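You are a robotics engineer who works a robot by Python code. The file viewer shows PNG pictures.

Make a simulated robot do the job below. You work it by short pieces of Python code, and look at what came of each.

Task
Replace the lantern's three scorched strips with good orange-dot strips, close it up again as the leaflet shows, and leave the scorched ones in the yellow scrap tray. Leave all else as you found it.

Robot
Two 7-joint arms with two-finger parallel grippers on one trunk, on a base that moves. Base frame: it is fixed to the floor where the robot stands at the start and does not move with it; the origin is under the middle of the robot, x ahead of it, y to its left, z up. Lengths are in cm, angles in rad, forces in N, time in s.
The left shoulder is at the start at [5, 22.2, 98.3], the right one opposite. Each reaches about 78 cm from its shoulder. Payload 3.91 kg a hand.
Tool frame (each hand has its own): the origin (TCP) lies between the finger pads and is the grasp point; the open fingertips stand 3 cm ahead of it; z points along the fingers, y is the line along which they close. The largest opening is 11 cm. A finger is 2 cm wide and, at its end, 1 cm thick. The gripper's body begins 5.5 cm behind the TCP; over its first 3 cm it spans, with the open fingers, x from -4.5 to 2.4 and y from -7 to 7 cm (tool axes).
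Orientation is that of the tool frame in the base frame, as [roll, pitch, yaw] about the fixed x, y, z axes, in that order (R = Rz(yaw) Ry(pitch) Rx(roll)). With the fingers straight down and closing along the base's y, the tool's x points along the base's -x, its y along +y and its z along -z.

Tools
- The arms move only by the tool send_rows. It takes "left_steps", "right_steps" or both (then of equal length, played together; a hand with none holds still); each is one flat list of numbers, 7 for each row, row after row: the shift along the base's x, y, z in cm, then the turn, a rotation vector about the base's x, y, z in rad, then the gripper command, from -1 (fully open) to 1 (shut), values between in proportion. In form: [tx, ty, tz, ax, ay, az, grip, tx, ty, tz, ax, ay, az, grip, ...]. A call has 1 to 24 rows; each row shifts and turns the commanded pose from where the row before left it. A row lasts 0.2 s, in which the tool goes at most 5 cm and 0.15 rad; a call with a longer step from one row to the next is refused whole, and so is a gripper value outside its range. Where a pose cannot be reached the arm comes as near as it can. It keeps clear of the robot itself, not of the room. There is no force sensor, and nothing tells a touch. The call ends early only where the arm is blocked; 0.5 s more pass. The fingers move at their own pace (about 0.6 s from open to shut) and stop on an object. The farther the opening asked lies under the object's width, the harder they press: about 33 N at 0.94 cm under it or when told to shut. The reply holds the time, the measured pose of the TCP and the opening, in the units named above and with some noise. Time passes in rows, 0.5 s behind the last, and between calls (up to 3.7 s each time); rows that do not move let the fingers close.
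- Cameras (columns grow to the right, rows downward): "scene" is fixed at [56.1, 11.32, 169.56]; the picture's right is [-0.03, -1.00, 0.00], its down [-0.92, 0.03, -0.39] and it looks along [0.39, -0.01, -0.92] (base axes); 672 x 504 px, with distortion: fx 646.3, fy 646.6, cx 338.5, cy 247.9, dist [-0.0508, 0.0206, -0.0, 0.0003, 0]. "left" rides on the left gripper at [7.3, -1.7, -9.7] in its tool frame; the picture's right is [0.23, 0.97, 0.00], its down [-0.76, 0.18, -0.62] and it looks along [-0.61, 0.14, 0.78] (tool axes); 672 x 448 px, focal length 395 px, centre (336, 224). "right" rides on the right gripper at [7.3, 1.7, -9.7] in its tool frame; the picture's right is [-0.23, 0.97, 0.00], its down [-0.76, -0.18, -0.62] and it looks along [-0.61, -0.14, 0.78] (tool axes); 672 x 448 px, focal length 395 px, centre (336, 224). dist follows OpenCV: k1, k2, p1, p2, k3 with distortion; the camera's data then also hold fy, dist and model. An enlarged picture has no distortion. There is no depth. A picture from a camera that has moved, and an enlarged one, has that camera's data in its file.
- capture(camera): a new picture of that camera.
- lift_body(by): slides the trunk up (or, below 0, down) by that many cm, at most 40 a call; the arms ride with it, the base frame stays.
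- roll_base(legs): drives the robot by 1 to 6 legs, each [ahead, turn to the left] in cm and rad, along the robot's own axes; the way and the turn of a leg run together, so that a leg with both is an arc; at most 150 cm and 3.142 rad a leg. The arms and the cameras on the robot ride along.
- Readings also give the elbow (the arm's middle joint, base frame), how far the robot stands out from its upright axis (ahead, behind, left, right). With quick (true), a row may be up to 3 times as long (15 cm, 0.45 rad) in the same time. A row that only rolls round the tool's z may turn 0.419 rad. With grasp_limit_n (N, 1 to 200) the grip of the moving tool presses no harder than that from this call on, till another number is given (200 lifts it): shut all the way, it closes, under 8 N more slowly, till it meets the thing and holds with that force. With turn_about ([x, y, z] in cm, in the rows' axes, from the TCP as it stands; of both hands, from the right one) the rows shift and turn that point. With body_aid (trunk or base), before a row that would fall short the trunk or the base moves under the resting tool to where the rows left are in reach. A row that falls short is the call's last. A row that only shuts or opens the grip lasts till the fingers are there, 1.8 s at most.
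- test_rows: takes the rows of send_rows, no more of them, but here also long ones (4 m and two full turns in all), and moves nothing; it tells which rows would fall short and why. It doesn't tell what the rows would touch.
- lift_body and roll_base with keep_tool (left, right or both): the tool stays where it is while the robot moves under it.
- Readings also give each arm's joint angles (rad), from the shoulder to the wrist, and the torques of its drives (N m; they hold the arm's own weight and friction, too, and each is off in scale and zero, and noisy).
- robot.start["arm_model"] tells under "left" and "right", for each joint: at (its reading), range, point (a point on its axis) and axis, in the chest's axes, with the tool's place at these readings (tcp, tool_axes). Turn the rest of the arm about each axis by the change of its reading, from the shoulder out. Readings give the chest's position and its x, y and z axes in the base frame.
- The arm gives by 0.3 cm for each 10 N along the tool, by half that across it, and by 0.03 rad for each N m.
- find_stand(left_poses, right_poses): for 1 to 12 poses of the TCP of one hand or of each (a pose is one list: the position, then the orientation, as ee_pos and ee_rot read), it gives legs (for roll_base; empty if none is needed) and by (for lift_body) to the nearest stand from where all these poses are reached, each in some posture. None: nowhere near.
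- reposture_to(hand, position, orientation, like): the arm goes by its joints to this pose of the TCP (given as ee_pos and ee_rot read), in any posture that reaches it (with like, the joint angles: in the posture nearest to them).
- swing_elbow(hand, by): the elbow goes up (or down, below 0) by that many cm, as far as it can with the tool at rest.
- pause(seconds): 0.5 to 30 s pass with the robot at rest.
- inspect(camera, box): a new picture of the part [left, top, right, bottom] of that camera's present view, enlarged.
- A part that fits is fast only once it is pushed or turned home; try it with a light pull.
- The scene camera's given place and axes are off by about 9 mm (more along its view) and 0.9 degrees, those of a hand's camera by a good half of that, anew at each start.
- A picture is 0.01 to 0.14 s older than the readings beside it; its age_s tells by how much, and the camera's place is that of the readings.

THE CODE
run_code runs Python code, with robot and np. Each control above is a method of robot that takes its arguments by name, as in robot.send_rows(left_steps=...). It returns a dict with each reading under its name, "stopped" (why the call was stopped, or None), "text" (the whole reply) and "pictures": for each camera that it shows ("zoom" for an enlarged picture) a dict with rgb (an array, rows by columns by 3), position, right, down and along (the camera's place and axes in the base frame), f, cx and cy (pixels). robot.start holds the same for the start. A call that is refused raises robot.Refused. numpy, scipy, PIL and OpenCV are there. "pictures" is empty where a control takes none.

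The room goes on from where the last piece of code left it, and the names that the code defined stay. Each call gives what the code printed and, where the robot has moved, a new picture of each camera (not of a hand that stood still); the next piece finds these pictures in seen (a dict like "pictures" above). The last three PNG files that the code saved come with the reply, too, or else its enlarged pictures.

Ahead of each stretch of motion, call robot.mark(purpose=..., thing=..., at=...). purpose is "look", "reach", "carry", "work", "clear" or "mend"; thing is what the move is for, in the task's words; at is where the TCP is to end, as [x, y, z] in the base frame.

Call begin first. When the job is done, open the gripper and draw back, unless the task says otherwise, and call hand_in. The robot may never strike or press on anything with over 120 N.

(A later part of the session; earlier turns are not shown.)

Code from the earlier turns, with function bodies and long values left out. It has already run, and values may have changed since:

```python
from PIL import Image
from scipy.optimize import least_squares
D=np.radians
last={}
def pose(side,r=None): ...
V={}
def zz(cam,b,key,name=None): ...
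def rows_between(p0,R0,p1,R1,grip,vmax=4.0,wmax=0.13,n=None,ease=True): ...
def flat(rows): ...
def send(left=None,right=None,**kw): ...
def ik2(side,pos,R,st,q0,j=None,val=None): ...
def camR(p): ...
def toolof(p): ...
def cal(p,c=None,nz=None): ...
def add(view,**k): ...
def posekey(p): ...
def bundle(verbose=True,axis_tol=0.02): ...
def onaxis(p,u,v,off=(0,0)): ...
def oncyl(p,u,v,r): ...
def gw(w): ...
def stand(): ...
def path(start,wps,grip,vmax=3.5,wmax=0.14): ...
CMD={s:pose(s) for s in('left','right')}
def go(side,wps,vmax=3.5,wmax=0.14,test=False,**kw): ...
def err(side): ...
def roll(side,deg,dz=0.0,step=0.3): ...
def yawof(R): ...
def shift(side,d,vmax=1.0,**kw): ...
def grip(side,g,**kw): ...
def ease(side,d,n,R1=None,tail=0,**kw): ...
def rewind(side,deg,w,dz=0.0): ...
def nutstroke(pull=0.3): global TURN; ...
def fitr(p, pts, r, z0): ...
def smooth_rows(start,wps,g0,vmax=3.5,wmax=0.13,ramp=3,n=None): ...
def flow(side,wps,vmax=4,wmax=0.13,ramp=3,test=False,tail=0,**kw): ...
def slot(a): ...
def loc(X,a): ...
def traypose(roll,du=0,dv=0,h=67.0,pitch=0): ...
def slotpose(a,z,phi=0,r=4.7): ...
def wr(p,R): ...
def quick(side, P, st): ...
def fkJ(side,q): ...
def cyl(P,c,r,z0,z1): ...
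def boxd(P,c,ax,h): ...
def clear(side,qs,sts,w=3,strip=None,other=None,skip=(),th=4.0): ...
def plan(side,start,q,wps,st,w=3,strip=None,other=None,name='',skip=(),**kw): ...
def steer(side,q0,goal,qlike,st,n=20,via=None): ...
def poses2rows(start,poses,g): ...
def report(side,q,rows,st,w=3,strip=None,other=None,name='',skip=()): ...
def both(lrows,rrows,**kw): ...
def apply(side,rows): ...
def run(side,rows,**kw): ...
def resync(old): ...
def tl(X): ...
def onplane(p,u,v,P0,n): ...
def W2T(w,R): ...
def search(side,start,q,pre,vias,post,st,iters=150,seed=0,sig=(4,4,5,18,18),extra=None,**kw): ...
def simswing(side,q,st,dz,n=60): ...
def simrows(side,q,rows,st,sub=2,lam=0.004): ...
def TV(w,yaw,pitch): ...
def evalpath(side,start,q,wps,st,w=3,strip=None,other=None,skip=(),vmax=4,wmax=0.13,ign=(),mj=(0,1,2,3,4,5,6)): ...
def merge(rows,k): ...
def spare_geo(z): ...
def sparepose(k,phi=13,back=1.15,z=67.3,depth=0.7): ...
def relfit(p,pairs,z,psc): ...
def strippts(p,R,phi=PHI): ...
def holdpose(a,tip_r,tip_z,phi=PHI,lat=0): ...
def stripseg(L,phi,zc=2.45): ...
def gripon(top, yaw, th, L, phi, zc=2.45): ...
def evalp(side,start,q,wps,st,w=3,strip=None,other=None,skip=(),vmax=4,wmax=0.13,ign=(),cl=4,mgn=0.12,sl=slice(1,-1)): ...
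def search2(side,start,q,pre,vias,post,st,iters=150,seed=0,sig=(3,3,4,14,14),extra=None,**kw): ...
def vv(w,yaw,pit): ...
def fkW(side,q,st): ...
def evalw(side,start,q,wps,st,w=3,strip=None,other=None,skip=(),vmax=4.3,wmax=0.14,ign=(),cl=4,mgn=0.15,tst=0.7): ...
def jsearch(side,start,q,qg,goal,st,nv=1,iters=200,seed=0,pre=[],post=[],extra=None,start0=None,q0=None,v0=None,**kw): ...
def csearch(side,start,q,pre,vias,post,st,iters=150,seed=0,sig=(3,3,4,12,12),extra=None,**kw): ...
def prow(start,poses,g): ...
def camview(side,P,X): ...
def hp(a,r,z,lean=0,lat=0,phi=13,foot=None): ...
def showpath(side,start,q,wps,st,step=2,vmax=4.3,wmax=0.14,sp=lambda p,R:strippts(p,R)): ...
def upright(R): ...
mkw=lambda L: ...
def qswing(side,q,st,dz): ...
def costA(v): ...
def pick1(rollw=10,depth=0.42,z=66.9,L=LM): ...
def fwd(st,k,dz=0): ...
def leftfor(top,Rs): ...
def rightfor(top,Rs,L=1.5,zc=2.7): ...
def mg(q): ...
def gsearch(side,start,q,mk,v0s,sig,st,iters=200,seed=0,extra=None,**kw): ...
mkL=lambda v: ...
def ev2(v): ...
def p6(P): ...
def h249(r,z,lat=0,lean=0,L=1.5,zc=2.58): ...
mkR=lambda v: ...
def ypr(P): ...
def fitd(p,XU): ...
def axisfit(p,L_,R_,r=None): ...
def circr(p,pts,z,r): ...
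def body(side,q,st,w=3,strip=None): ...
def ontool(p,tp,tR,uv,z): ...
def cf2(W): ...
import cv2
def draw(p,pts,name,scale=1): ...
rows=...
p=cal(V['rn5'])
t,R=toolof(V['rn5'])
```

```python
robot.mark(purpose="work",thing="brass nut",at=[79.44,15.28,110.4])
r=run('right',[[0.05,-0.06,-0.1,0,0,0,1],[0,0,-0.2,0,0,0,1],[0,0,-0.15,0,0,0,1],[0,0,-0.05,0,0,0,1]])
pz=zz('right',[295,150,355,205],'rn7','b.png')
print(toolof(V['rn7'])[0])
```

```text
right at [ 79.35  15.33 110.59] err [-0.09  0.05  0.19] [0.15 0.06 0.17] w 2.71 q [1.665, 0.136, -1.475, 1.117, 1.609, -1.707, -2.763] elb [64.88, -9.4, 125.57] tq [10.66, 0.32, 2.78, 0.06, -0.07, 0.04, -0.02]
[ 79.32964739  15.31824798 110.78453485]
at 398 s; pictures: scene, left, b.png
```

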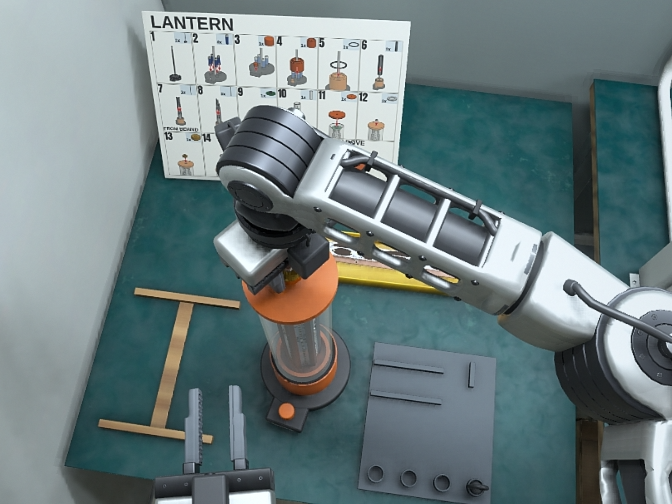

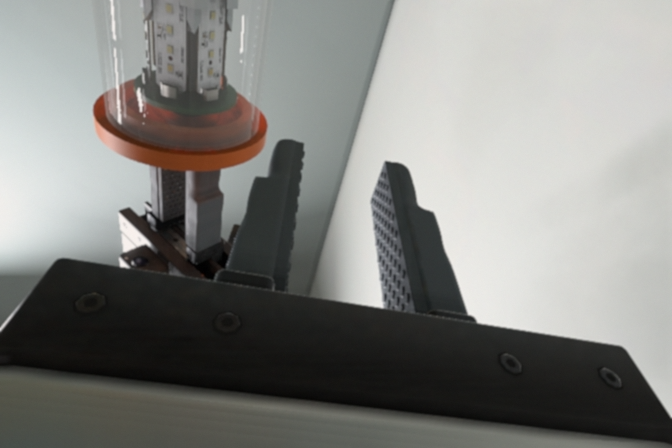

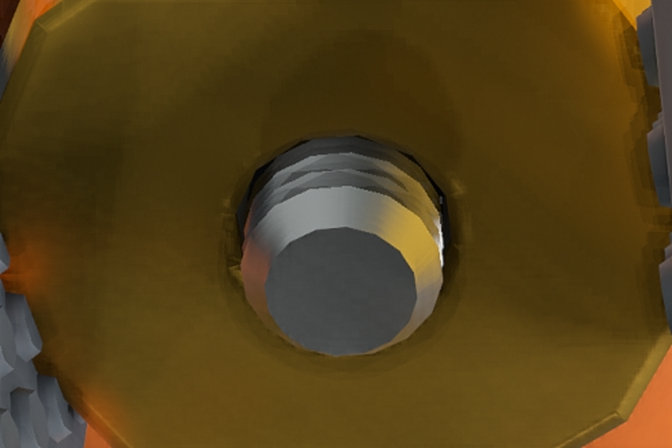

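```python
def prot(key,uv):
    p=cal(V[key]);t,R=toolof(V[key])
    for z in [0.8,1.0,1.2,1.4,1.6]:
        print(z,ontool(p,t,R,uv,z).round(3))
prot('rn7',(341,291))
n=19
print(robot.test_rows(right_steps=flat([[0,0,0,0,0,D(-318)/n,1]]*n))['text'])
```

```text
0.8 [0.318 0.092 0.8  ]
1.0 [0.192 0.054 1.   ]
1.2 [0.067 0.017 1.2  ]
1.4 [-0.058 -0.021  1.4  ]
1.6 [-0.183 -0.059  1.6  ]
every row is in reach
at 398 s; pictures: scene
```

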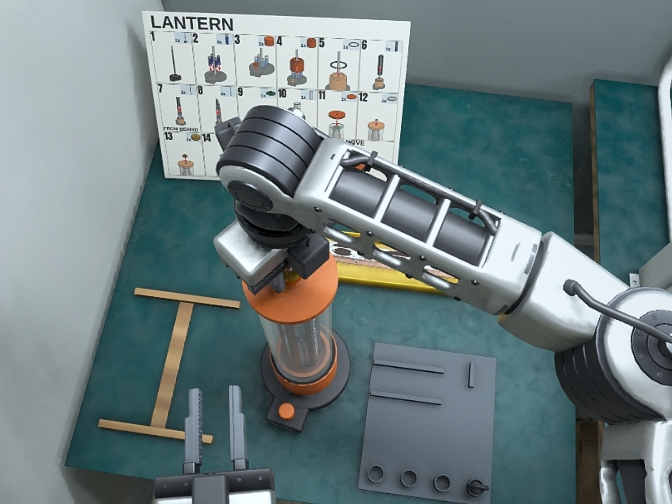

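```python
robot.mark(purpose="work",thing="brass nut",at=[79.44,15.28,110.32])
try:
    r=roll('right',-318,-0.08)
except robot.Refused as e:
    print('refused',e)
pz=zz('right',[295,150,355,205],'rn8','b.png')
print(toolof(V['rn8'])[0])
```

```text
right at [ 79.45  15.33 110.63] err [0.01 0.05 0.31] [ 0.19  0.13 -0.06] w 2.71 q [1.721, 0.138, -1.576, 1.114, 1.702, -1.649, 2.782] elb [64.65, -9.29, 126.8] tq [11.14, 2.84, 3.13, -1.21, -0.41, -0.04, 0.0]
[ 79.40945179  15.30009197 110.66322701]
at 402 s; pictures: scene, right, b.png
```

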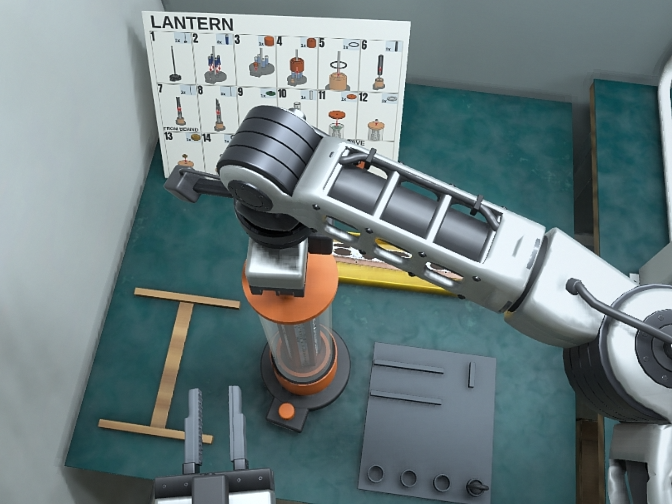

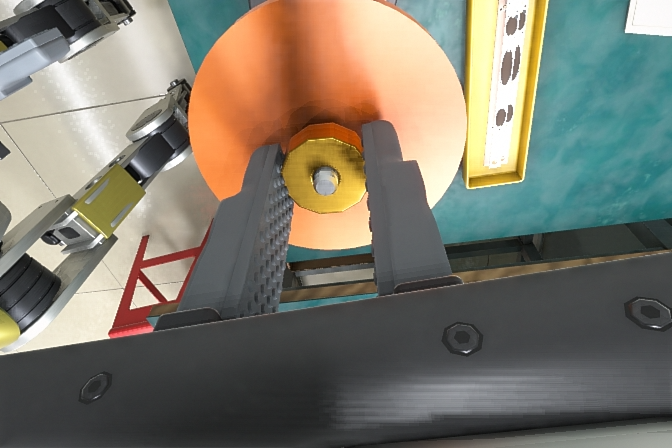

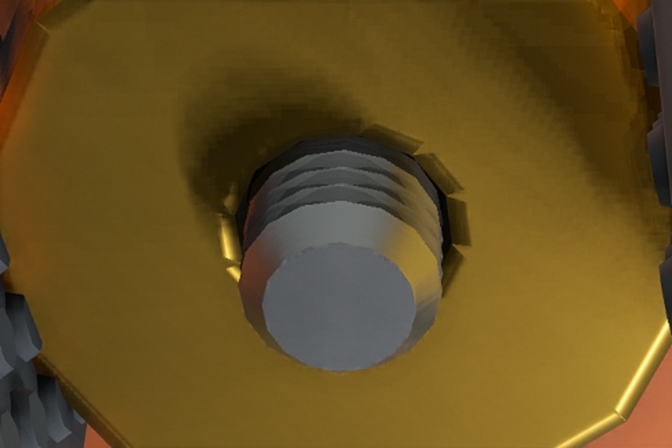

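```python
prot('rn8',(340,307))
robot.mark(purpose="work",thing="brass nut",at=[79.44,15.28,110.3])
rewind('right',318,4.2,0.2)
r=roll('right',-318,-0.13)
pz=zz('right',[295,150,355,205],'rn9','a.png')
rewind('right',318,4.2,0.0)
r=roll('right',-318,-0.11)
pz=zz('right',[295,150,355,205],'rn10','b.png')
```

```text
0.8 [0.25  0.071 0.8  ]
1.0 [0.124 0.033 1.   ]
1.2 [-0.003 -0.005  1.2  ]
1.4 [-0.129 -0.044  1.4  ]
1.6 [-0.255 -0.082  1.6  ]
right at [ 79.33  15.33 110.62] err [-0.11  0.05  0.1 ] [-0.1   0.06  0.23] w 2.73 q [1.663, 0.134, -1.471, 1.117, 1.604, -1.712, -2.765] elb [64.89, -9.61, 125.57] tq [12.47, 2.36, 3.66, -0.46, -0.31, -0.03, 0.0]
right at [ 79.54  15.28 110.41] err [0.1  0.   0.02] [-0.12 -0.08 -0.29] w 2.68 q [1.719, 0.136, -1.569, 1.114, 1.693, -1.656, 2.786] elb [64.8, -9.23, 126.96] tq [11.22, 1.71, 3.28, -0.81, -0.31, 0.36, 0.01]
right at [ 79.53  15.31 110.4 ] err [0.09 0.03 0.01] [-0.18  0.07 -0.06] w 2.68 q [1.667, 0.133, -1.478, 1.114, 1.611, -1.71, -2.763] elb [64.94, -9.37, 125.47] tq [12.39, 2.17, 3.63, -0.73, -0.38, -0.04, 0.02]
right at [ 79.38  15.31 110.37] err [-0.06  0.03  0.09] [-0.13 -0.14 -0.46] w 2.68 q [1.719, 0.136, -1.578, 1.114, 1.695, -1.649, 2.791] elb [64.81, -9.43, 126.86] tq [10.72, 1.9, 2.95, -1.28, -0.39, 0.27, -0.02]
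at 419 s; pictures: scene, left, a.png, b.png
```

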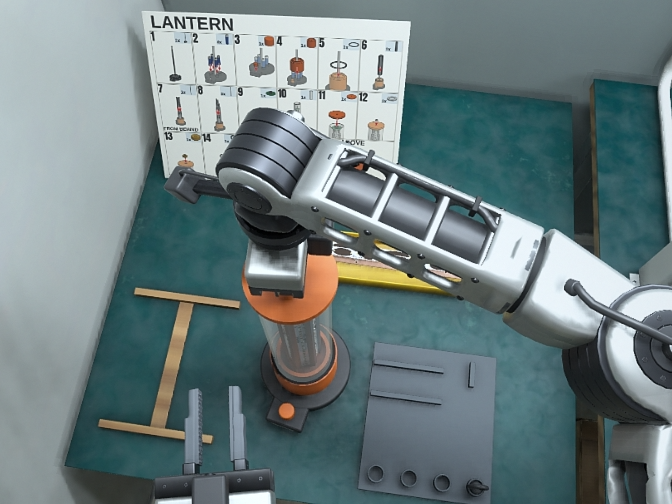

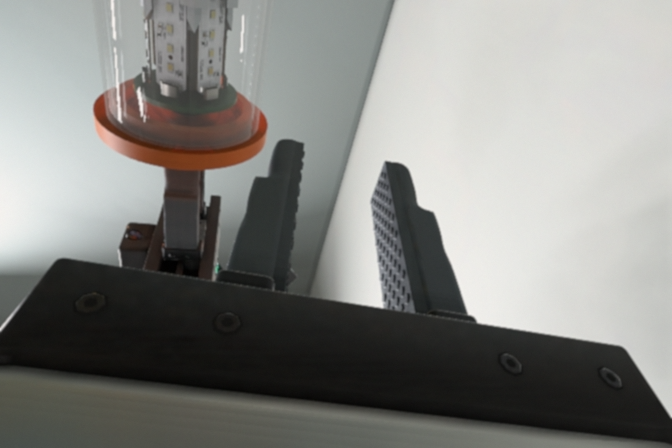

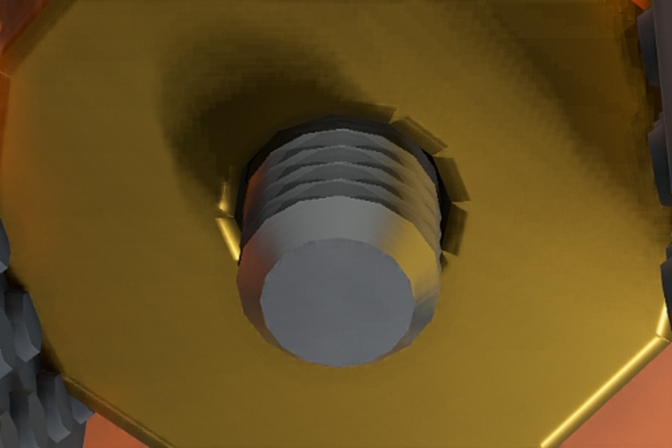

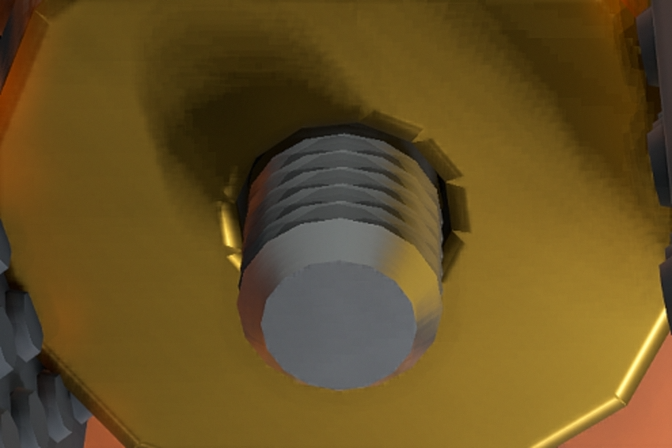

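```python
for k,p in V.items():
    if isinstance(p,dict) and 'rgb' in p:
        s=''
        if p.get('cam') in('left','right'):
            try: s=toolof(p)[0].round(1)
            except Exception as e: s='?'
        print(k,p.get('cam'),round(p['f']),s)
```

```text
L1a left 1361 [ 45.8  14.3 103.6]
L1b left 1264 [ 45.8  14.3 103.6]
R1a right 1264 [ 35.5 -19.1 102.6]
L1 left 395 [ 45.8  14.3 103.6]
R1 right 395 [ 35.5 -19.1 102.6]
R2 right 395 [ 51.  -12.  124.1]
tmp right 737 [ 51.  -12.  124.1]
L3 left 395 [ 70.2  25.8 110.5]
R3 right 395 [ 79.8   4.6 124. ]
L3a left 1609 [ 70.2  25.8 110.5]
L3b left 1180 [ 70.2  25.8 110.5]
R3a right 1264 [ 79.8   4.6 124. ]
ps scene 2687 
pb scene 2495 
pt scene 3095 
pl left 1966 [45.7 14.2 84.6]
pr right 1896 [ 35.7 -19.1  83.6]
Smat scene 1850 
Sfr scene 3266 
Sfl scene 1692 
Rf1 right 2212 [ 79.8   4.6 124. ]
Rf2 right 2212 [ 79.8   4.6 124. ]
Lf1 left 2212 [ 70.2  25.8 110.5]
Lf2 left 2212 [ 70.2  25.8 110.5]
L3c left 1475 [ 70.2  25.8 110.5]
Stop scene 5832 
R4 right 395 [ 79.6  15.4 117.7]
R4a right 1041 [ 79.6  15.4 117.7]
R4b right 1539 [ 79.6  15.4 117.7]
L4a left 1264 [ 70.2  25.8 110.5]
L5a left 885 [ 70.2  25.8 110.5]
L5b left 885 [ 70.2  25.8 110.5]
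S5 scene 2495 
L6a left 2360 [ 70.2  25.8 110.5]
L6b left 2360 [ 70.2  25.8 110.5]
L7 left 2360 [ 70.2  25.8 110.5]
L8 left 2360 [ 70.2  25.8 110.5]
L9 left 2082 [ 70.2  25.8 110.5]
R10 right 1609 [60.  -9.5 75. ]
R11 right 1609 [59.6 -9.7 71.6]
R12 right 1609 [59.7 -9.7 71.7]
R13 right 1361 [ 79.4  15.5 115. ]
S13 scene 7763 
L14a left 2360 [ 70.2  25.8 110.5]
S14 scene 2495 
L14b left 2360 [ 70.2  25.9 110.5]
L15 left 2360 [ 70.2  25.8 110.6]
L16 left 2360 [ 70.1  25.8 110.6]
L16a left 2360 [ 70.   25.8 110.6]
L16b left 2360 [ 70.   25.8 110.6]
R17 right 1264 [ 79.5  15.2 111.4]
L17 left 2360 [ 70.   25.8 110.6]
R18 right 1041 [60.7 -4.8 73.8]
R19 right 1041 [60.7 -4.7 70.9]
R20 right 1041 [60.5 -4.6 70.8]
R21 right 804 [ 79.4  15.3 113.9]
R21b right 2212 [ 79.4  15.3 113.9]
L22a left 1041 [ 70.   25.8 110.6]
R22 right 681 [ 79.4  15.4 108.7]
L22b left 1041 [ 70.   25.8 110.6]
L23 left 1106 [ 70.   25.8 110.6]
R23 right 1770 [ 79.5  15.3 115.1]
L23b left 1264 [ 70.   25.8 110.6]
R24 right 1770 [67.3 -8.6 73.4]
R25 right 1770 [67.4 -8.6 70.1]
R26 right 1770 [67.5 -8.8 70.2]
R27 right 983 [ 79.4  15.3 113.9]
L27 left 1361 [ 70.   25.8 110.6]
L28 left 1361 [ 70.   25.8 110.6]
R28 right 885 [ 79.4  15.3 107.9]
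L28b left 1361 [ 70.   25.8 110.6]
L29 left 1361 [ 70.   25.8 110.6]
L29b left 1361 [ 70.   25.8 110.6]
R29 right 885 [ 79.5  15.2 116.1]
R30 right 885 [68.4  2.  70.4]
S30 scene 4350 
R31 right 885 [68.3  2.1 70.1]
S31 scene 6521 
L31 left 1966 [ 70.   25.8 110.6]
R32 right 610 [75.3  6.  97.4]
S33a scene 4057 
S33b scene 4057 
L33 left 1361 [ 70.   25.8 110.6]
L34 left 1106 [ 70.   25.8 110.6]
L34b left 1361 [ 70.   25.8 110.6]
S35 scene 2246 
S35b scene 5623 
S36 scene 3583 
R37 right 1041 [ 77.1   8.7 102.4]
S37 scene 5018 
L37 left 1609 [ 70.   25.8 110.6]
R38 right 1264 [ 77.7  10.8 102.6]
S38 scene 6281 
S39 scene 6281 
R39 right 1264 [ 77.7  10.9 103.6]
L39 left 1609 [ 70.   25.8 110.6]
L40 left 1361 [ 70.   25.8 110.6]
S40 scene 5436 
R40 right 1264 [ 77.7  11.  129.5]
S41 scene 5929 
S42 scene 1882 
R42 right 983 [95.   8.5 79.4]
R43 right 681 [99.3 11.1 69.8]
L44 left 1142 [ 82.1  21.8 102.5]
S44 scene 5097 
S44b scene 1882 
L45 left 1264 [ 81.1  19.8 102.3]
S45 scene 6271 
S46 scene 6271 
L46 left 1264 [ 81.1  19.8 103.4]
S47 scene 5436 
R47 right 632 [ 77.4   9.2 116.7]
S47b scene 1917 
R48 right 804 [ 79.3  15.1 116.7]
S49 scene 1882 
R50 right 590 [95.3 -1.3 69.9]
Ssp_u scene 3742 
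Ssp_d scene 3459 
L51 left 931 [90.7 27.8 74.6]
S51 scene 5436 
R51 right 1361 [ 76.5   5.7 101.7]
L52 left 1106 [91.9 27.5 69.8]
L52b left 957 [91.9 27.5 69.8]
L53 left 1106 [92.  27.4 69.5]
L53b left 1106 [92.1 27.4 73.6]
S54 scene 5177 
S54b scene 3600 
R54 right 1041 [ 76.5   5.7 101.7]
S55 scene 6793 
R55 right 1609 [ 76.5   5.7 101.7]
S56 scene 6793 
S56b scene 6793 
L56 left 1106 [ 80.9  19.4 124.9]
L57 left 1106 [ 80.8  19.4 115.8]
R57 right 1180 [ 76.5   5.7 101.6]
S57 scene 5018 
s1 scene 3626 
r1 right 1106 [ 76.5   5.7 101.7]
l1 left 1106 [ 80.7  19.4 104.8]
l2 left 885 [91.9 33.6 74.4]
l3 left 804 [91.9 33.6 74.4]
s2 scene 4242 
l4 left 1475 [93.  33.2 69.6]
s3 scene 2661 
l5 left 1475 [91.9 33.2 77.6]
rw right 1106 [ 63.4   3.9 101.6]
sw scene 1293 
s189 scene 4078 
r189 right 1264 [ 72.5  14.5 102.9]
s189b scene 4078 
r189c right 1475 [ 74.8  14.6 102.5]
s189c scene 6521 
r189d right 1475 [ 74.8  14.6 102.5]
r189e right 1475 [ 74.9  14.5 103.4]
s189d scene 5436 
r189f right 1475 [ 74.8  14.6 129. ]
ro right 1475 [ 76.   -0.1 107.4]
sf scene 5018 
rf right 1361 [ 76.   -0.1 107.3]
l6 left 1475 [ 74.9  14.7 104.8]
st scene 4660 
rt right 804 [98.5 10.8 70.3]
rf2 right 2949 [ 76.   -0.1 107.3]
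st2 scene 9332 
l7 left 1770 [ 75.   14.6 104.8]
s1all scene 1613 
l8 left 769 [74.4 44.3 74.6]
l9 left 1264 [74.4 45.1 69.7]
r9 right 2528 [ 76.   -0.1 107.3]
l10 left 1264 [74.4 45.1 69.6]
l11 left 1264 [74.2 43.9 73.7]
s1u scene 4057 
tray scene 2014 
l12 left 1264 [ 68.6  31.6 103.5]
rt2 right 804 [98.5 10.9 70.1]
rh right 1475 [ 73.5  26.3 123. ]
sh scene 5406 
rh2 right 1475 [ 73.5  26.3 123. ]
l13 left 1264 [ 73.8  26.1 102.2]
rh3 right 1475 [ 73.5  26.3 123. ]
lf left 1966 [65.9 23.4 97. ]
stp scene 5428 
rh4 right 1264 [ 77.7  11.1 105.3]
leaf scene 2393 
leaf2 scene 3096 
parts scene 2694 
rb right 1180 [68.6  2.1 76.1]
six scene 4660 
rb2 right 1106 [68.4  2.  70.1]
rb3 right 885 [ 79.7  15.3 114.2]
lb3 left 1609 [65.9 23.4 97. ]
rb4 right 983 [ 79.3  15.2 111.7]
lb4 left 1609 [65.9 23.4 97. ]
lb5 left 1609 [65.9 23.4 97. ]
rb5 right 885 [ 79.6  15.3 107.7]
lb6 left 1609 [65.9 23.4 97. ]
stube scene 2223 
stube2 scene 2223 
lt left 1609 [65.9 23.4 97. ]
stt scene 1809 
stf scene 8131 
scol scene 4061 
scol2 scene 4061 
rl right 804 [67.5 -8.7 76.3]
rl2 right 3539 [67.5 -8.7 76.3]
rl3 right 2949 [67.4 -8.9 70.2]
rl4 right 1475 [ 76.8   8.3 114.6]
rl5 right 2723 [ 76.8   8.3 114.6]
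srod scene 8165 
ll left 1204 [ 66.1  23.4 101.9]
ll2 left 1361 [ 66.1  23.4 101.9]
rl6 right 2082 [ 79.5  15.2 109.9]
slid scene 3769 
ll3 left 1361 [ 66.1  23.4 101.9]
rl7 right 1609 [ 79.3  15.2 108.5]
rn right 1475 [60.7 -4.7 76.2]
slid2 scene 3263 
ll4 left 1361 [ 66.1  23.4 101.9]
rn2 right 1475 [60.6 -4.9 70.6]
rn3 right 1072 [ 79.6  15.3 113.2]
ln left 1770 [ 66.1  23.4 101.9]
sn scene 7258 
ln4 left 2212 [ 66.1  23.4 101.9]
sn2 scene 7235 
rn4 right 1062 [ 79.4  15.4 112.2]
ln5 left 2212 [ 66.1  23.4 101.9]
rn5 right 1062 [ 79.4  15.3 111.1]
rn6 right 3218 [ 79.4  15.3 111.1]
rn7 right 3218 [ 79.3  15.3 110.8]
rn8 right 3218 [ 79.4  15.3 110.7]
rn9 right 3218 [ 79.5  15.3 110.6]
rn10 right 3218 [ 79.3  15.3 110.5]
at 419 s; pictures: none, as the robot has not moved
```

```python
ims=[cv2.resize(np.asarray(V[k]['rgb']).astype('uint8'),(672,448)) for k in ['R13','S13','L14a','L14b']]
Image.fromarray(np.vstack([np.hstack(ims[:2]),np.hstack(ims[2:])])).save('a.png')
ims=[cv2.resize(np.asarray(V[k]['rgb']).astype('uint8'),(672,448)) for k in ['L15','L16','L16a','L16b']]
Image.fromarray(np.vstack([np.hstack(ims[:2]),np.hstack(ims[2:])])).save('b.png')
ims=[cv2.resize(np.asarray(V[k]['rgb']).astype('uint8'),(672,448)) for k in ['R4a','R4b','L3c','R17']]
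Image.fromarray(np.vstack([np.hstack(ims[:2]),np.hstack(ims[2:])])).save('c.png')
```

```text
at 419 s; pictures: a.png, b.png, c.png
```

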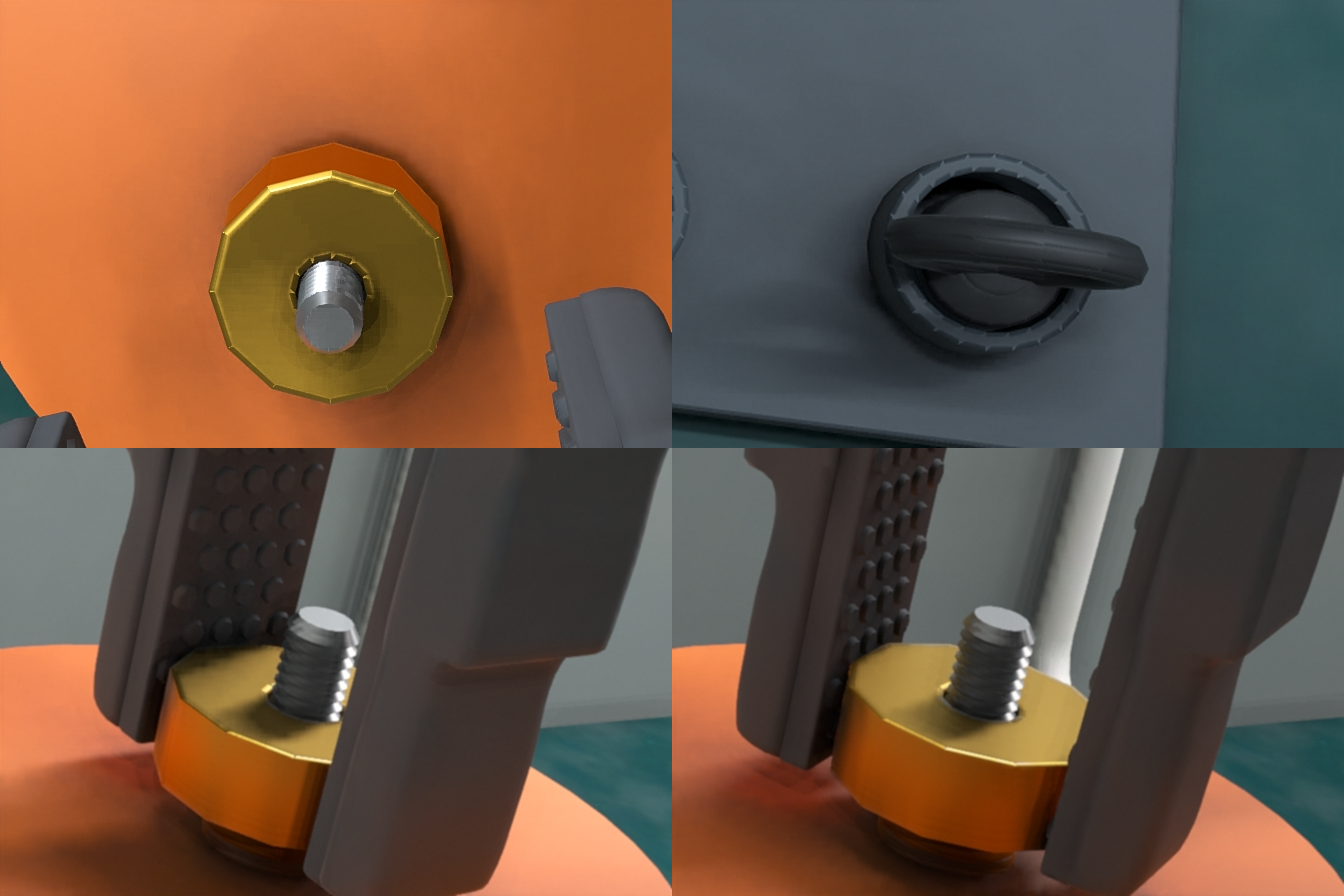

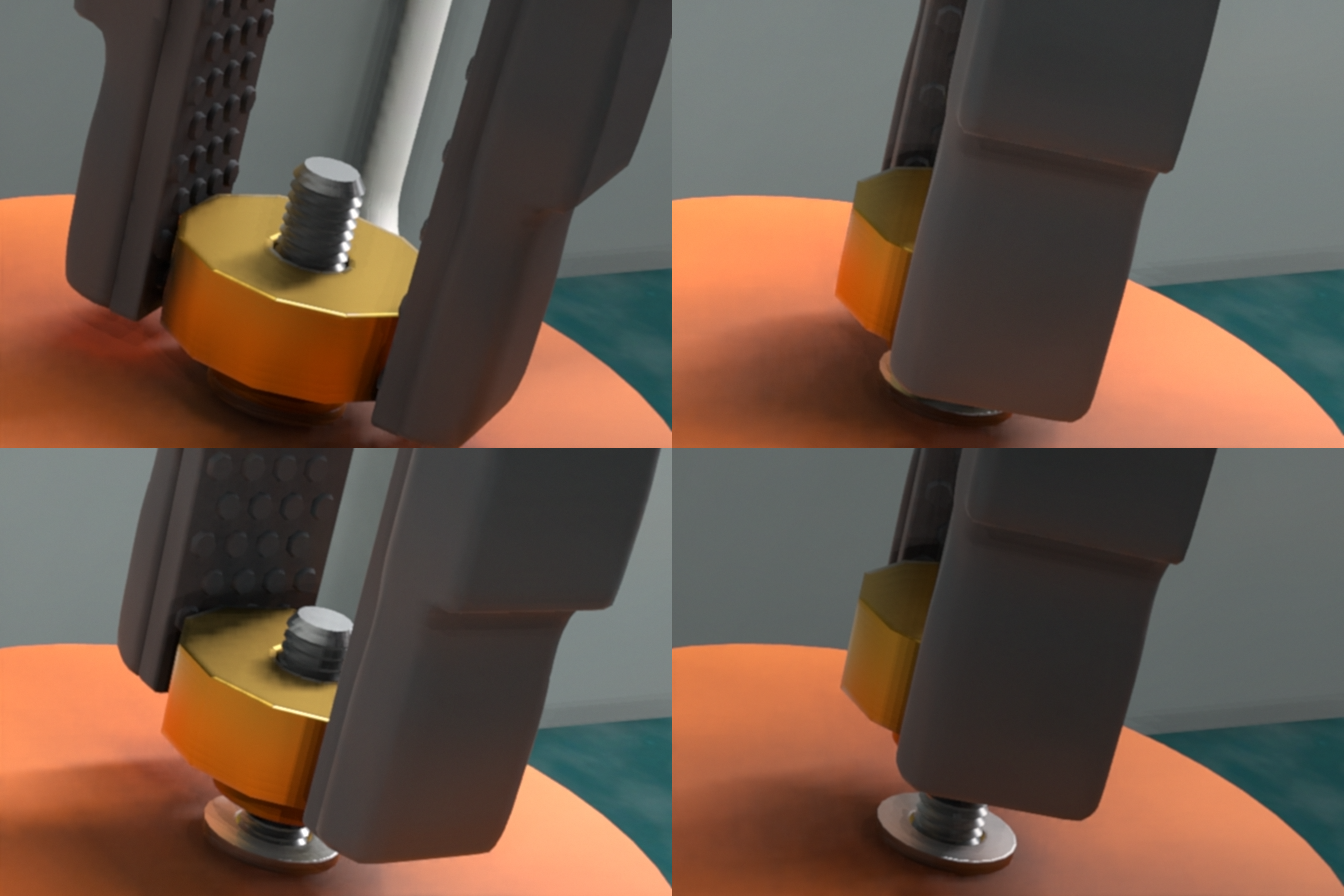

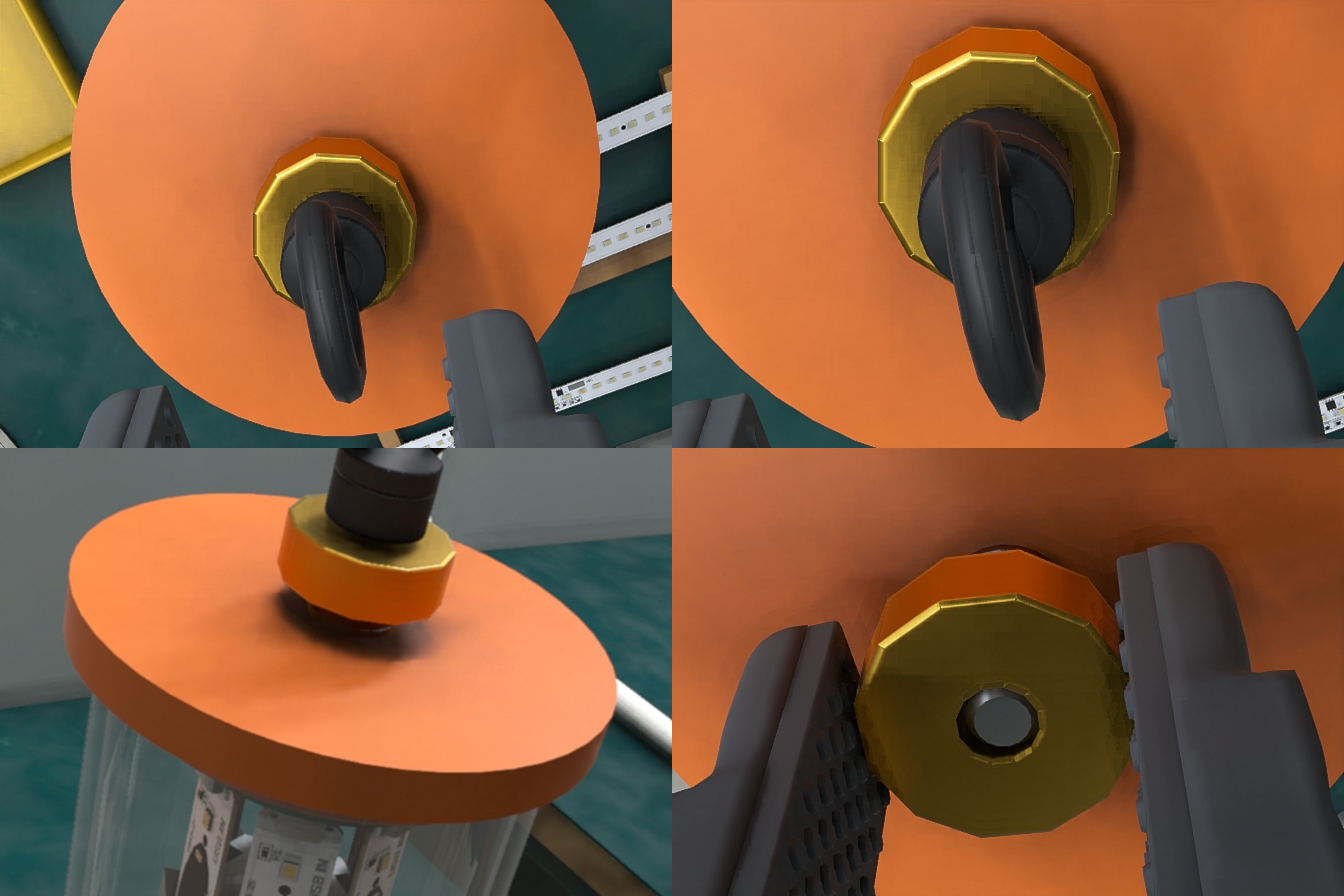

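```python
im=np.asarray(V['R13']['rgb']).astype('uint8')[230:370,260:400]
Image.fromarray(cv2.resize(im,None,fx=6,fy=6,interpolation=cv2.INTER_CUBIC)).save('a.png')
pz=zz('right',[275,115,375,220],'rn11','b.png')
```

```text
at 419 s; pictures: a.png, b.png
```

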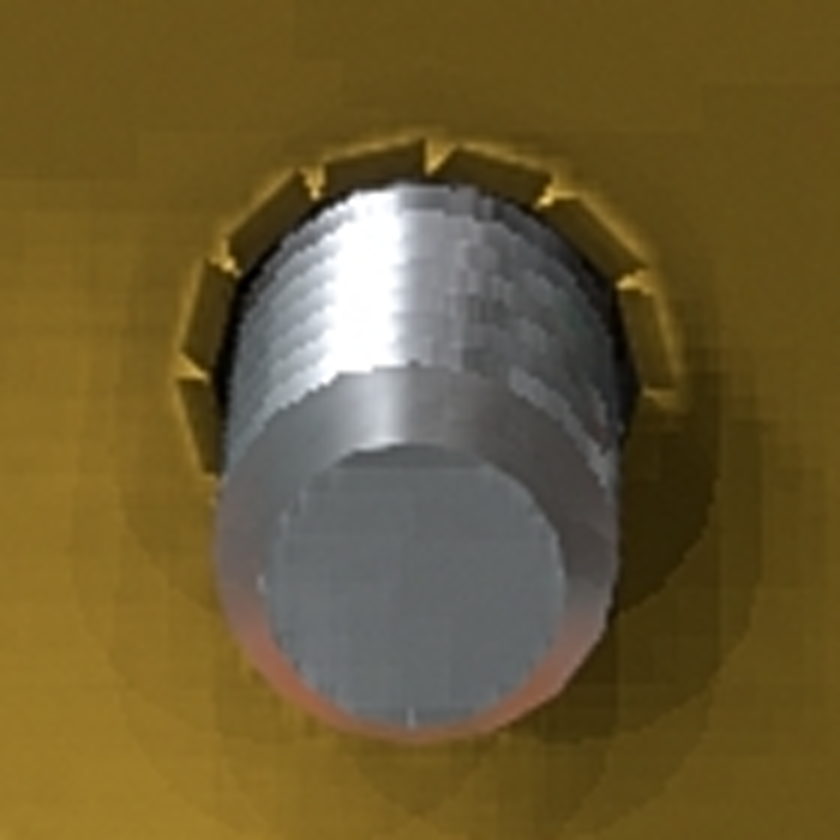

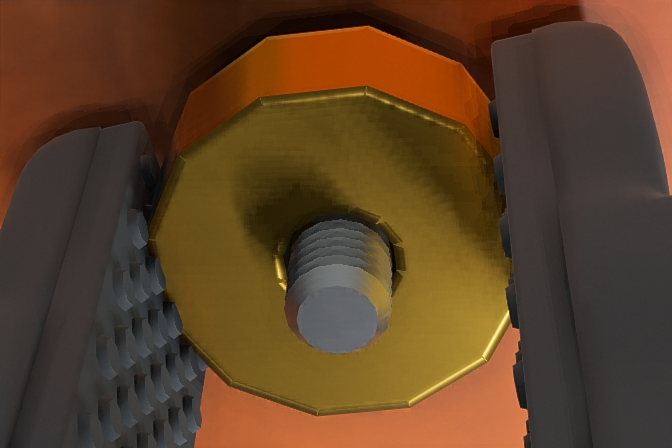

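```python
def standout(key,verts,tip,r=1.47):
    p=cal(V[key]);t,R=toolof(V[key])
    def res(q):
        W=np.array([ontool(p,t,R,uv,q[2])[:2] for uv in verts]);return np.linalg.norm(W-q[:2],axis=1)-r
    s=least_squares(res,[0,0,2.]);c=s.x
    s2=least_squares(lambda z:ontool(p,t,R,tip,z[0])[:2]-c[:2],[1.])
    W=np.array([ontool(p,t,R,uv,c[2])[:2] for uv in verts]);Wb=(R[:,:2]@(W-c[:2]).T).T
    ang=np.degrees(np.arctan2(Wb[:,1],Wb[:,0]))%30
    print(key,'centre',c.round(3),'res',np.abs(s.fun).max().round(3),'standout',(c[2]-s2.x[0]).round(3),s2.fun.round(3),'ang',ang.round(1))
standout('R13',[(332,171),(271,185),(223,231),(210,292),(228,349),(274,390),(331,403),(389,391),(434,351),(453,296),(441,236),(396,188)],(260+416/6,230+583/6))
standout('rn11',[(365,87),(261,98),(180,156),(149,241),(230,386),(317,415),(410,406),(487,360),(467,126)],(337.5,319))
```

```text
R13 centre [ 5.145  1.574 -9.178] res 0.0 standout -3.209 [ 0.008 -0.025] ang [7.2 7.2 7.2 7.2 7.2 7.2 7.2 7.2 7.2 7.2 7.2 7.2]
rn11 centre [0.015 0.003 1.83 ] res 0.011 standout 0.776 [ 0.001 -0.004] ang [2.3 1.7 2.  2.7 1.9 1.4 1.6 1.8 1. ]
at 419 s; pictures: none, as the robot has not moved
```

```python
def standout(key,verts,tip,r=1.47,z0=2.):
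    p=cal(V[key]);t,R=toolof(V[key])
    def res(q):
        W=np.array([ontool(p,t,R,uv,q[2])[:2] for uv in verts]);return np.linalg.norm(W-q[:2],axis=1)-r
    c0=np.mean([ontool(p,t,R,uv,z0)[:2] for uv in verts],0)
    s=least_squares(res,[*c0,z0],bounds=([-5,-5,z0-2],[5,5,z0+2]));c=s.x
    s2=least_squares(lambda z:ontool(p,t,R,tip,z[0])[:2]-c[:2],[c[2]-1])
    W=np.array([ontool(p,t,R,uv,c[2])[:2] for uv in verts]);Wb=(R[:,:2]@(W-c[:2]).T).T
    ang=np.degrees(np.arctan2(Wb[:,1],Wb[:,0]))%30
    print(key,'centre',c.round(3),'res',np.abs(s.fun).max().round(3),'standout',(c[2]-s2.x[0]).round(3),s2.fun.round(3),'ang',ang.round(1))
standout('R13',[(332,171),(271,185),(223,231),(210,292),(228,349),(274,390),(331,403),(389,391),(434,351),(453,296),(441,236),(396,188)],(260+416/6,230+583/6),z0=6.5)
```

```text
R13 centre [0.127 0.019 6.446] res 0.01 standout 0.945 [ 0.001 -0.004] ang [8.6 7.  8.3 8.9 8.9 9.5 8.7 8.5 9.1 8.5 8.3 8.8]
at 419 s; pictures: none, as the robot has not moved
```

```python
robot.mark(purpose="work",thing="brass nut",at=[79.44,15.28,110.2])
rewind('right',318,4.2,0.0)
r=roll('right',-318,-0.1)
pz=zz('right',[275,115,375,220],'rn12','b.png')
ps=zz('scene',[245,330,365,440],'sb0','a.png')
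```

```text
right at [ 79.47  15.36 110.22] err [ 0.03  0.08 -0.06] [ 0.05 -0.19 -0.17] w 2.68 q [1.646, 0.136, -1.456, 1.124, 1.581, -1.716, -2.754] elb [65.26, -9.54, 125.27] tq [12.04, 1.34, 4.16, -0.22, -0.1, 0.14, -0.05]
right at [ 79.46  15.23 110.02] err [ 0.02 -0.05 -0.16] [ 0.05 -0.04 -0.41] w 2.68 q [1.716, 0.136, -1.573, 1.115, 1.691, -1.649, 2.791] elb [64.64, -9.56, 126.43] tq [12.07, 0.96, 3.58, -0.89, -0.37, 0.77, 0.0]
at 428 s; pictures: scene, b.png, a.png
```

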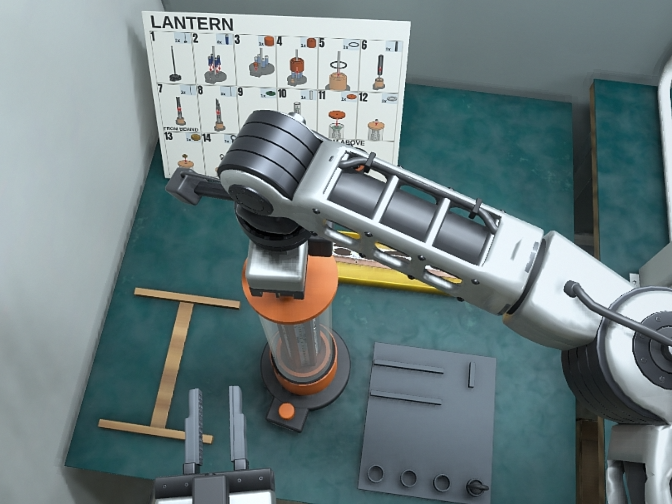

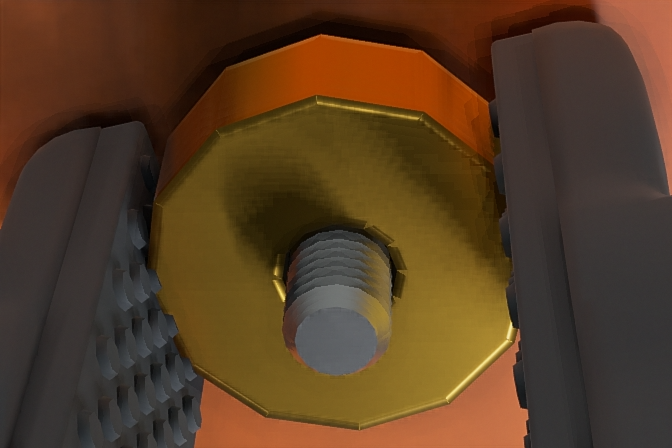

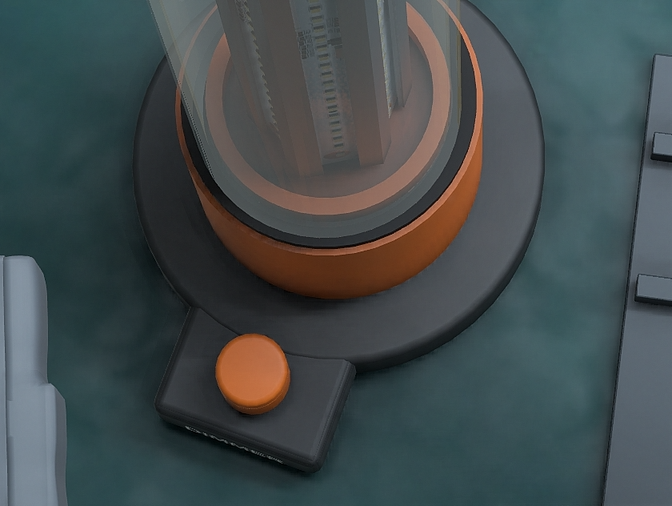

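```python
standout('rn12',[(317,95),(218,130),(155,205),(190,366),(266,415),(359,429),(447,403),(515,339),(422,114)],(335.5,340))
```

```text
rn12 centre [0.017 0.001 1.66 ] res 0.01 standout 0.877 [ 0.002 -0.008] ang [15.2 15.2 16.2 15.5 15.2 15.1 14.8 16.5 15.6]
at 428 s; pictures: none, as the robot has not moved
```

```python
robot.mark(purpose="work",thing="brass nut",at=[79.44,15.28,110.2])
rewind('right',318,4.2,0.1)
r=roll('right',-165,-0.05);tot=165
for i in range(5):
    if abs(last['right_joint torques'][6])>0.12: break
    r=roll('right',-20,-0.006,step=0.2);tot+=20
print(tot)
pz=zz('right',[275,115,375,220],'rn13','b.png')
ps=zz('scene',[245,330,365,440],'sb1','a.png')
```

```text
right at [ 79.46  15.25 110.04] err [ 0.02 -0.03 -0.24] [-0.22  0.11 -0.35] w 2.68 q [1.656, 0.133, -1.48, 1.115, 1.602, -1.705, -2.756] elb [65.1, -9.21, 125.39] tq [12.62, 0.7, 3.52, -0.66, -0.45, 0.4, -0.04]
right at [ 79.47  15.24 109.98] err [ 0.03 -0.04 -0.25] [ 0.11  0.17 -0.24] w 2.72 q [1.663, 0.136, -1.492, 1.117, 1.616, -1.691, 0.12] elb [65.15, -9.38, 125.63] tq [11.8, 1.22, 3.51, 0.0, -0.34, 0.31, 0.07]
right at [ 79.46  15.24 109.97] err [ 0.02 -0.04 -0.25] [ 0.19 -0.   -0.12] w 2.72 q [1.67, 0.14, -1.511, 1.122, 1.63, -1.677, 0.469] elb [65.08, -9.46, 126.01] tq [11.03, 1.39, 3.46, 0.07, -0.07, 0.09, 0.17]
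185
at 435 s; pictures: scene, right, left, b.png, a.png
```

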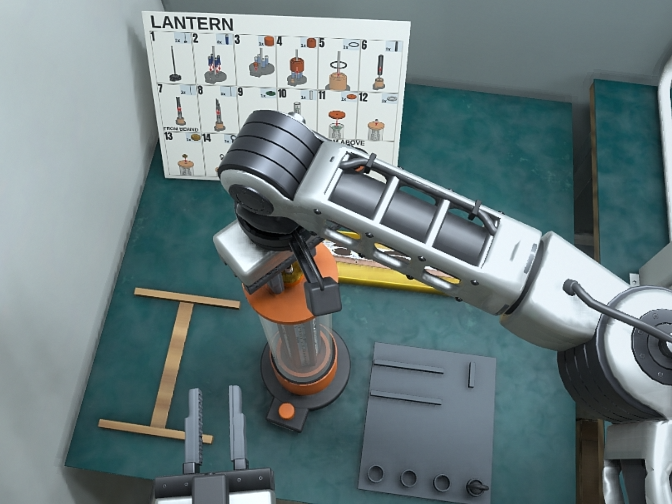

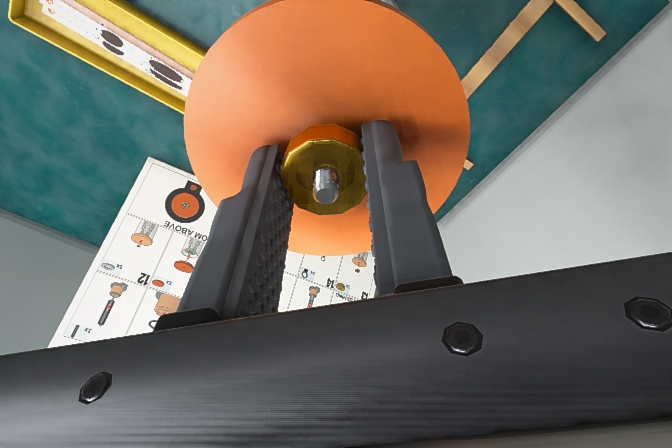

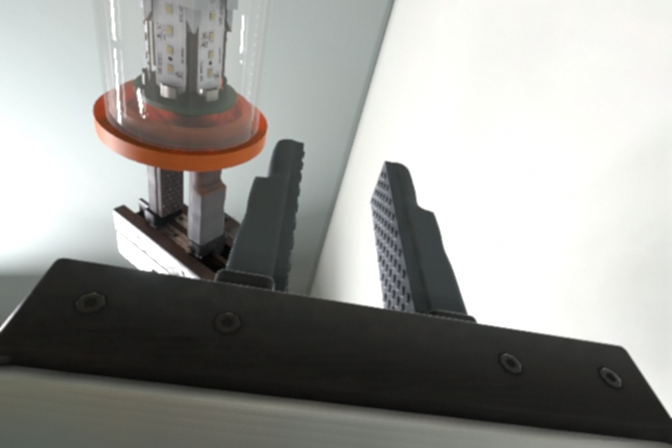

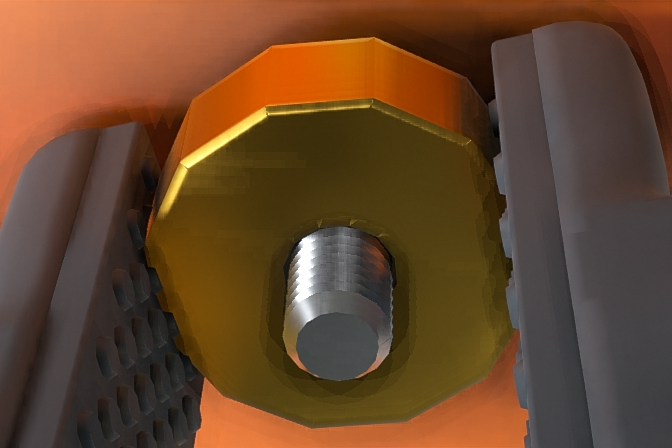

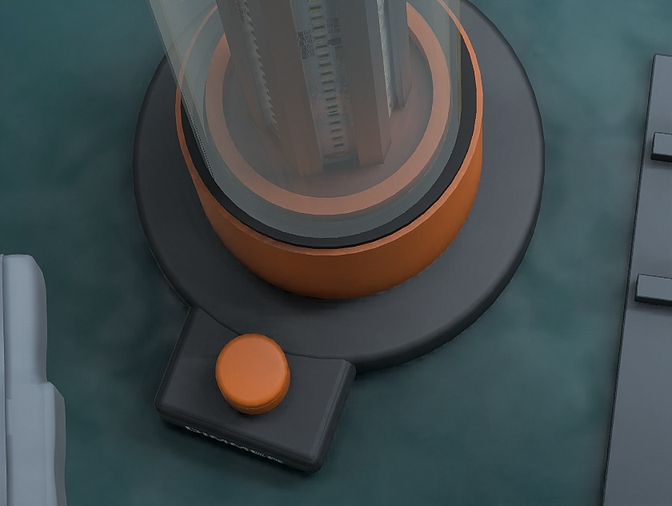

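```python
standout('rn13',[(372,99),(266,106),(181,164),(146,249),(229,398),(315,428),(408,421),(470,139)],(336.5,346))
r=roll('right',-15,-0.005,step=0.14)
pz=zz('right',[275,115,375,220],'rn14','b.png')
ps=zz('scene',[245,330,365,440],'sb2','a.png')
def shift(a,b,box=None):
    A=cv2.cvtColor(np.asarray(V[a]['rgb']).astype('uint8'),cv2.COLOR_RGB2GRAY).astype('f4');B=cv2.cvtColor(np.asarray(V[b]['rgb']).astype('uint8'),cv2.COLOR_RGB2GRAY).astype('f4')
    if box: l,t,r,b_=box;A=A[t:b_,l:r];B=B[t:b_,l:r]
    return cv2.phaseCorrelate(A,B,cv2.createHanningWindow(A.shape[::-1],cv2.CV_32F))
print(shift('sb0','sb2',(140,300,370,490)))
```

```text
rn13 centre [0.032 0.016 1.622] res 0.008 standout 0.942 [ 0.003 -0.009] ang [14.  13.3 14.  14.7 15.  14.2 13.8 13.9]
right at [ 79.46  15.24 109.97] err [ 0.02 -0.04 -0.25] [ 0.15 -0.13 -0.02] w 2.72 q [1.667, 0.14, -1.506, 1.124, 1.625, -1.681, 0.731] elb [65.18, -9.74, 125.91] tq [11.45, 2.04, 3.7, -0.06, -0.03, -0.06, 0.25]
((-0.034051341496791565, -0.011244660229110082), 0.9652599247793356)
at 436 s; pictures: scene, right, left, b.png, a.png
```

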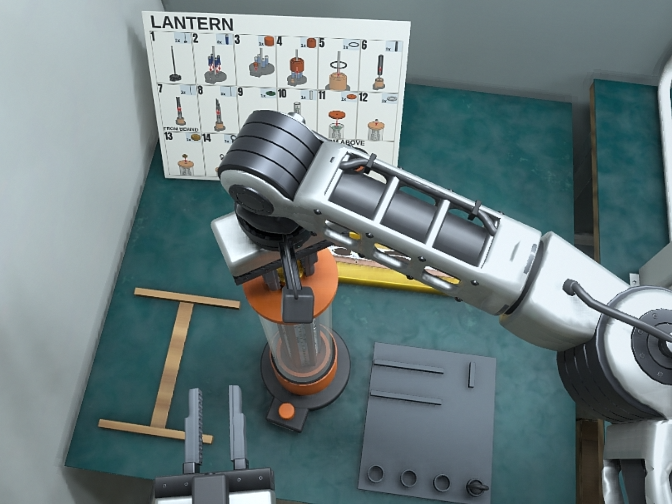

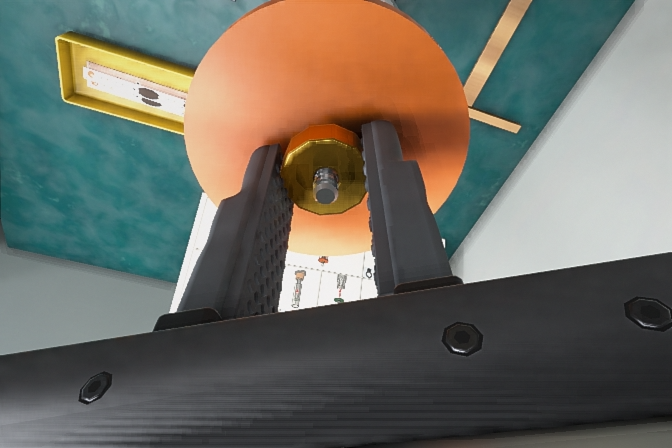

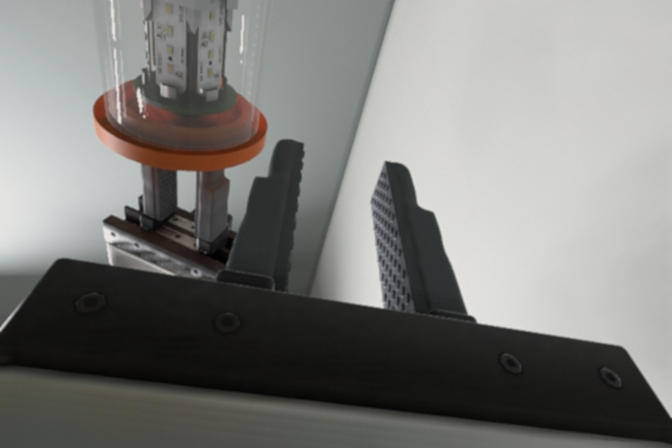

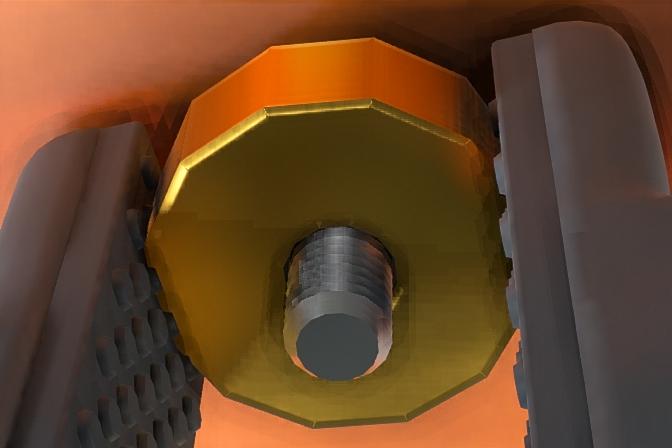

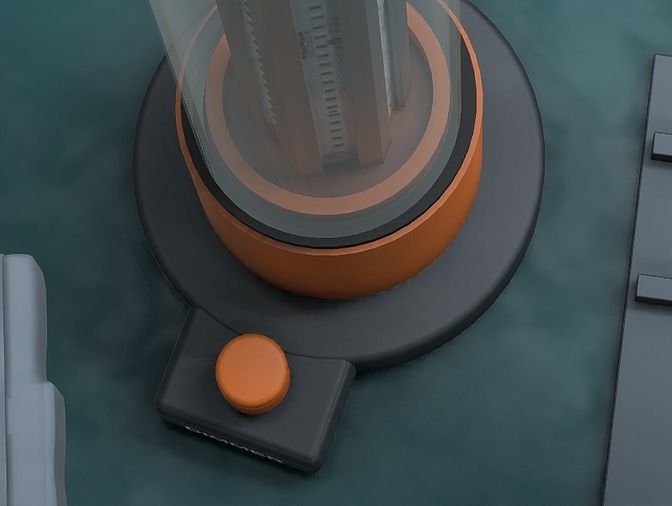

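```python
for i in range(3):
    r=roll('right',-10,-0.003,step=0.1)
    zz('scene',[245,330,365,440],'sb3')
    s=shift('sb0','sb3',(140,300,370,490));print(s)
    if abs(last['right_joint torques'][6])>0.42 or np.hypot(*s[0])>1: break
pz=zz('right',[275,115,375,220],'rn15','b.png')
```

```text
right at [ 79.43  15.24 109.97] err [-0.01 -0.04 -0.25] [ 0.23 -0.07  0.47] w 2.72 q [1.665, 0.14, -1.501, 1.126, 1.62, -1.682, 0.899] elb [65.18, -9.74, 125.91] tq [11.74, 1.72, 3.75, 0.09, -0.06, 0.03, 0.31]
((-0.0027308466966644573, -0.026163200427760103), 0.9636173499955072)
right at [ 79.41  15.24 109.97] err [-0.03 -0.04 -0.24] [ 0.09 -0.05  0.78] w 2.72 q [1.696, 0.14, -1.538, 1.124, 1.662, -1.667, 1.066] elb [64.65, -9.5, 125.77] tq [12.08, 0.89, 3.92, -0.6, -0.09, -0.01, 0.47]
((-0.030726371958621712, -0.039040946598532855), 0.9527917022506396)
at 438 s; pictures: scene, right, left, b.png
```

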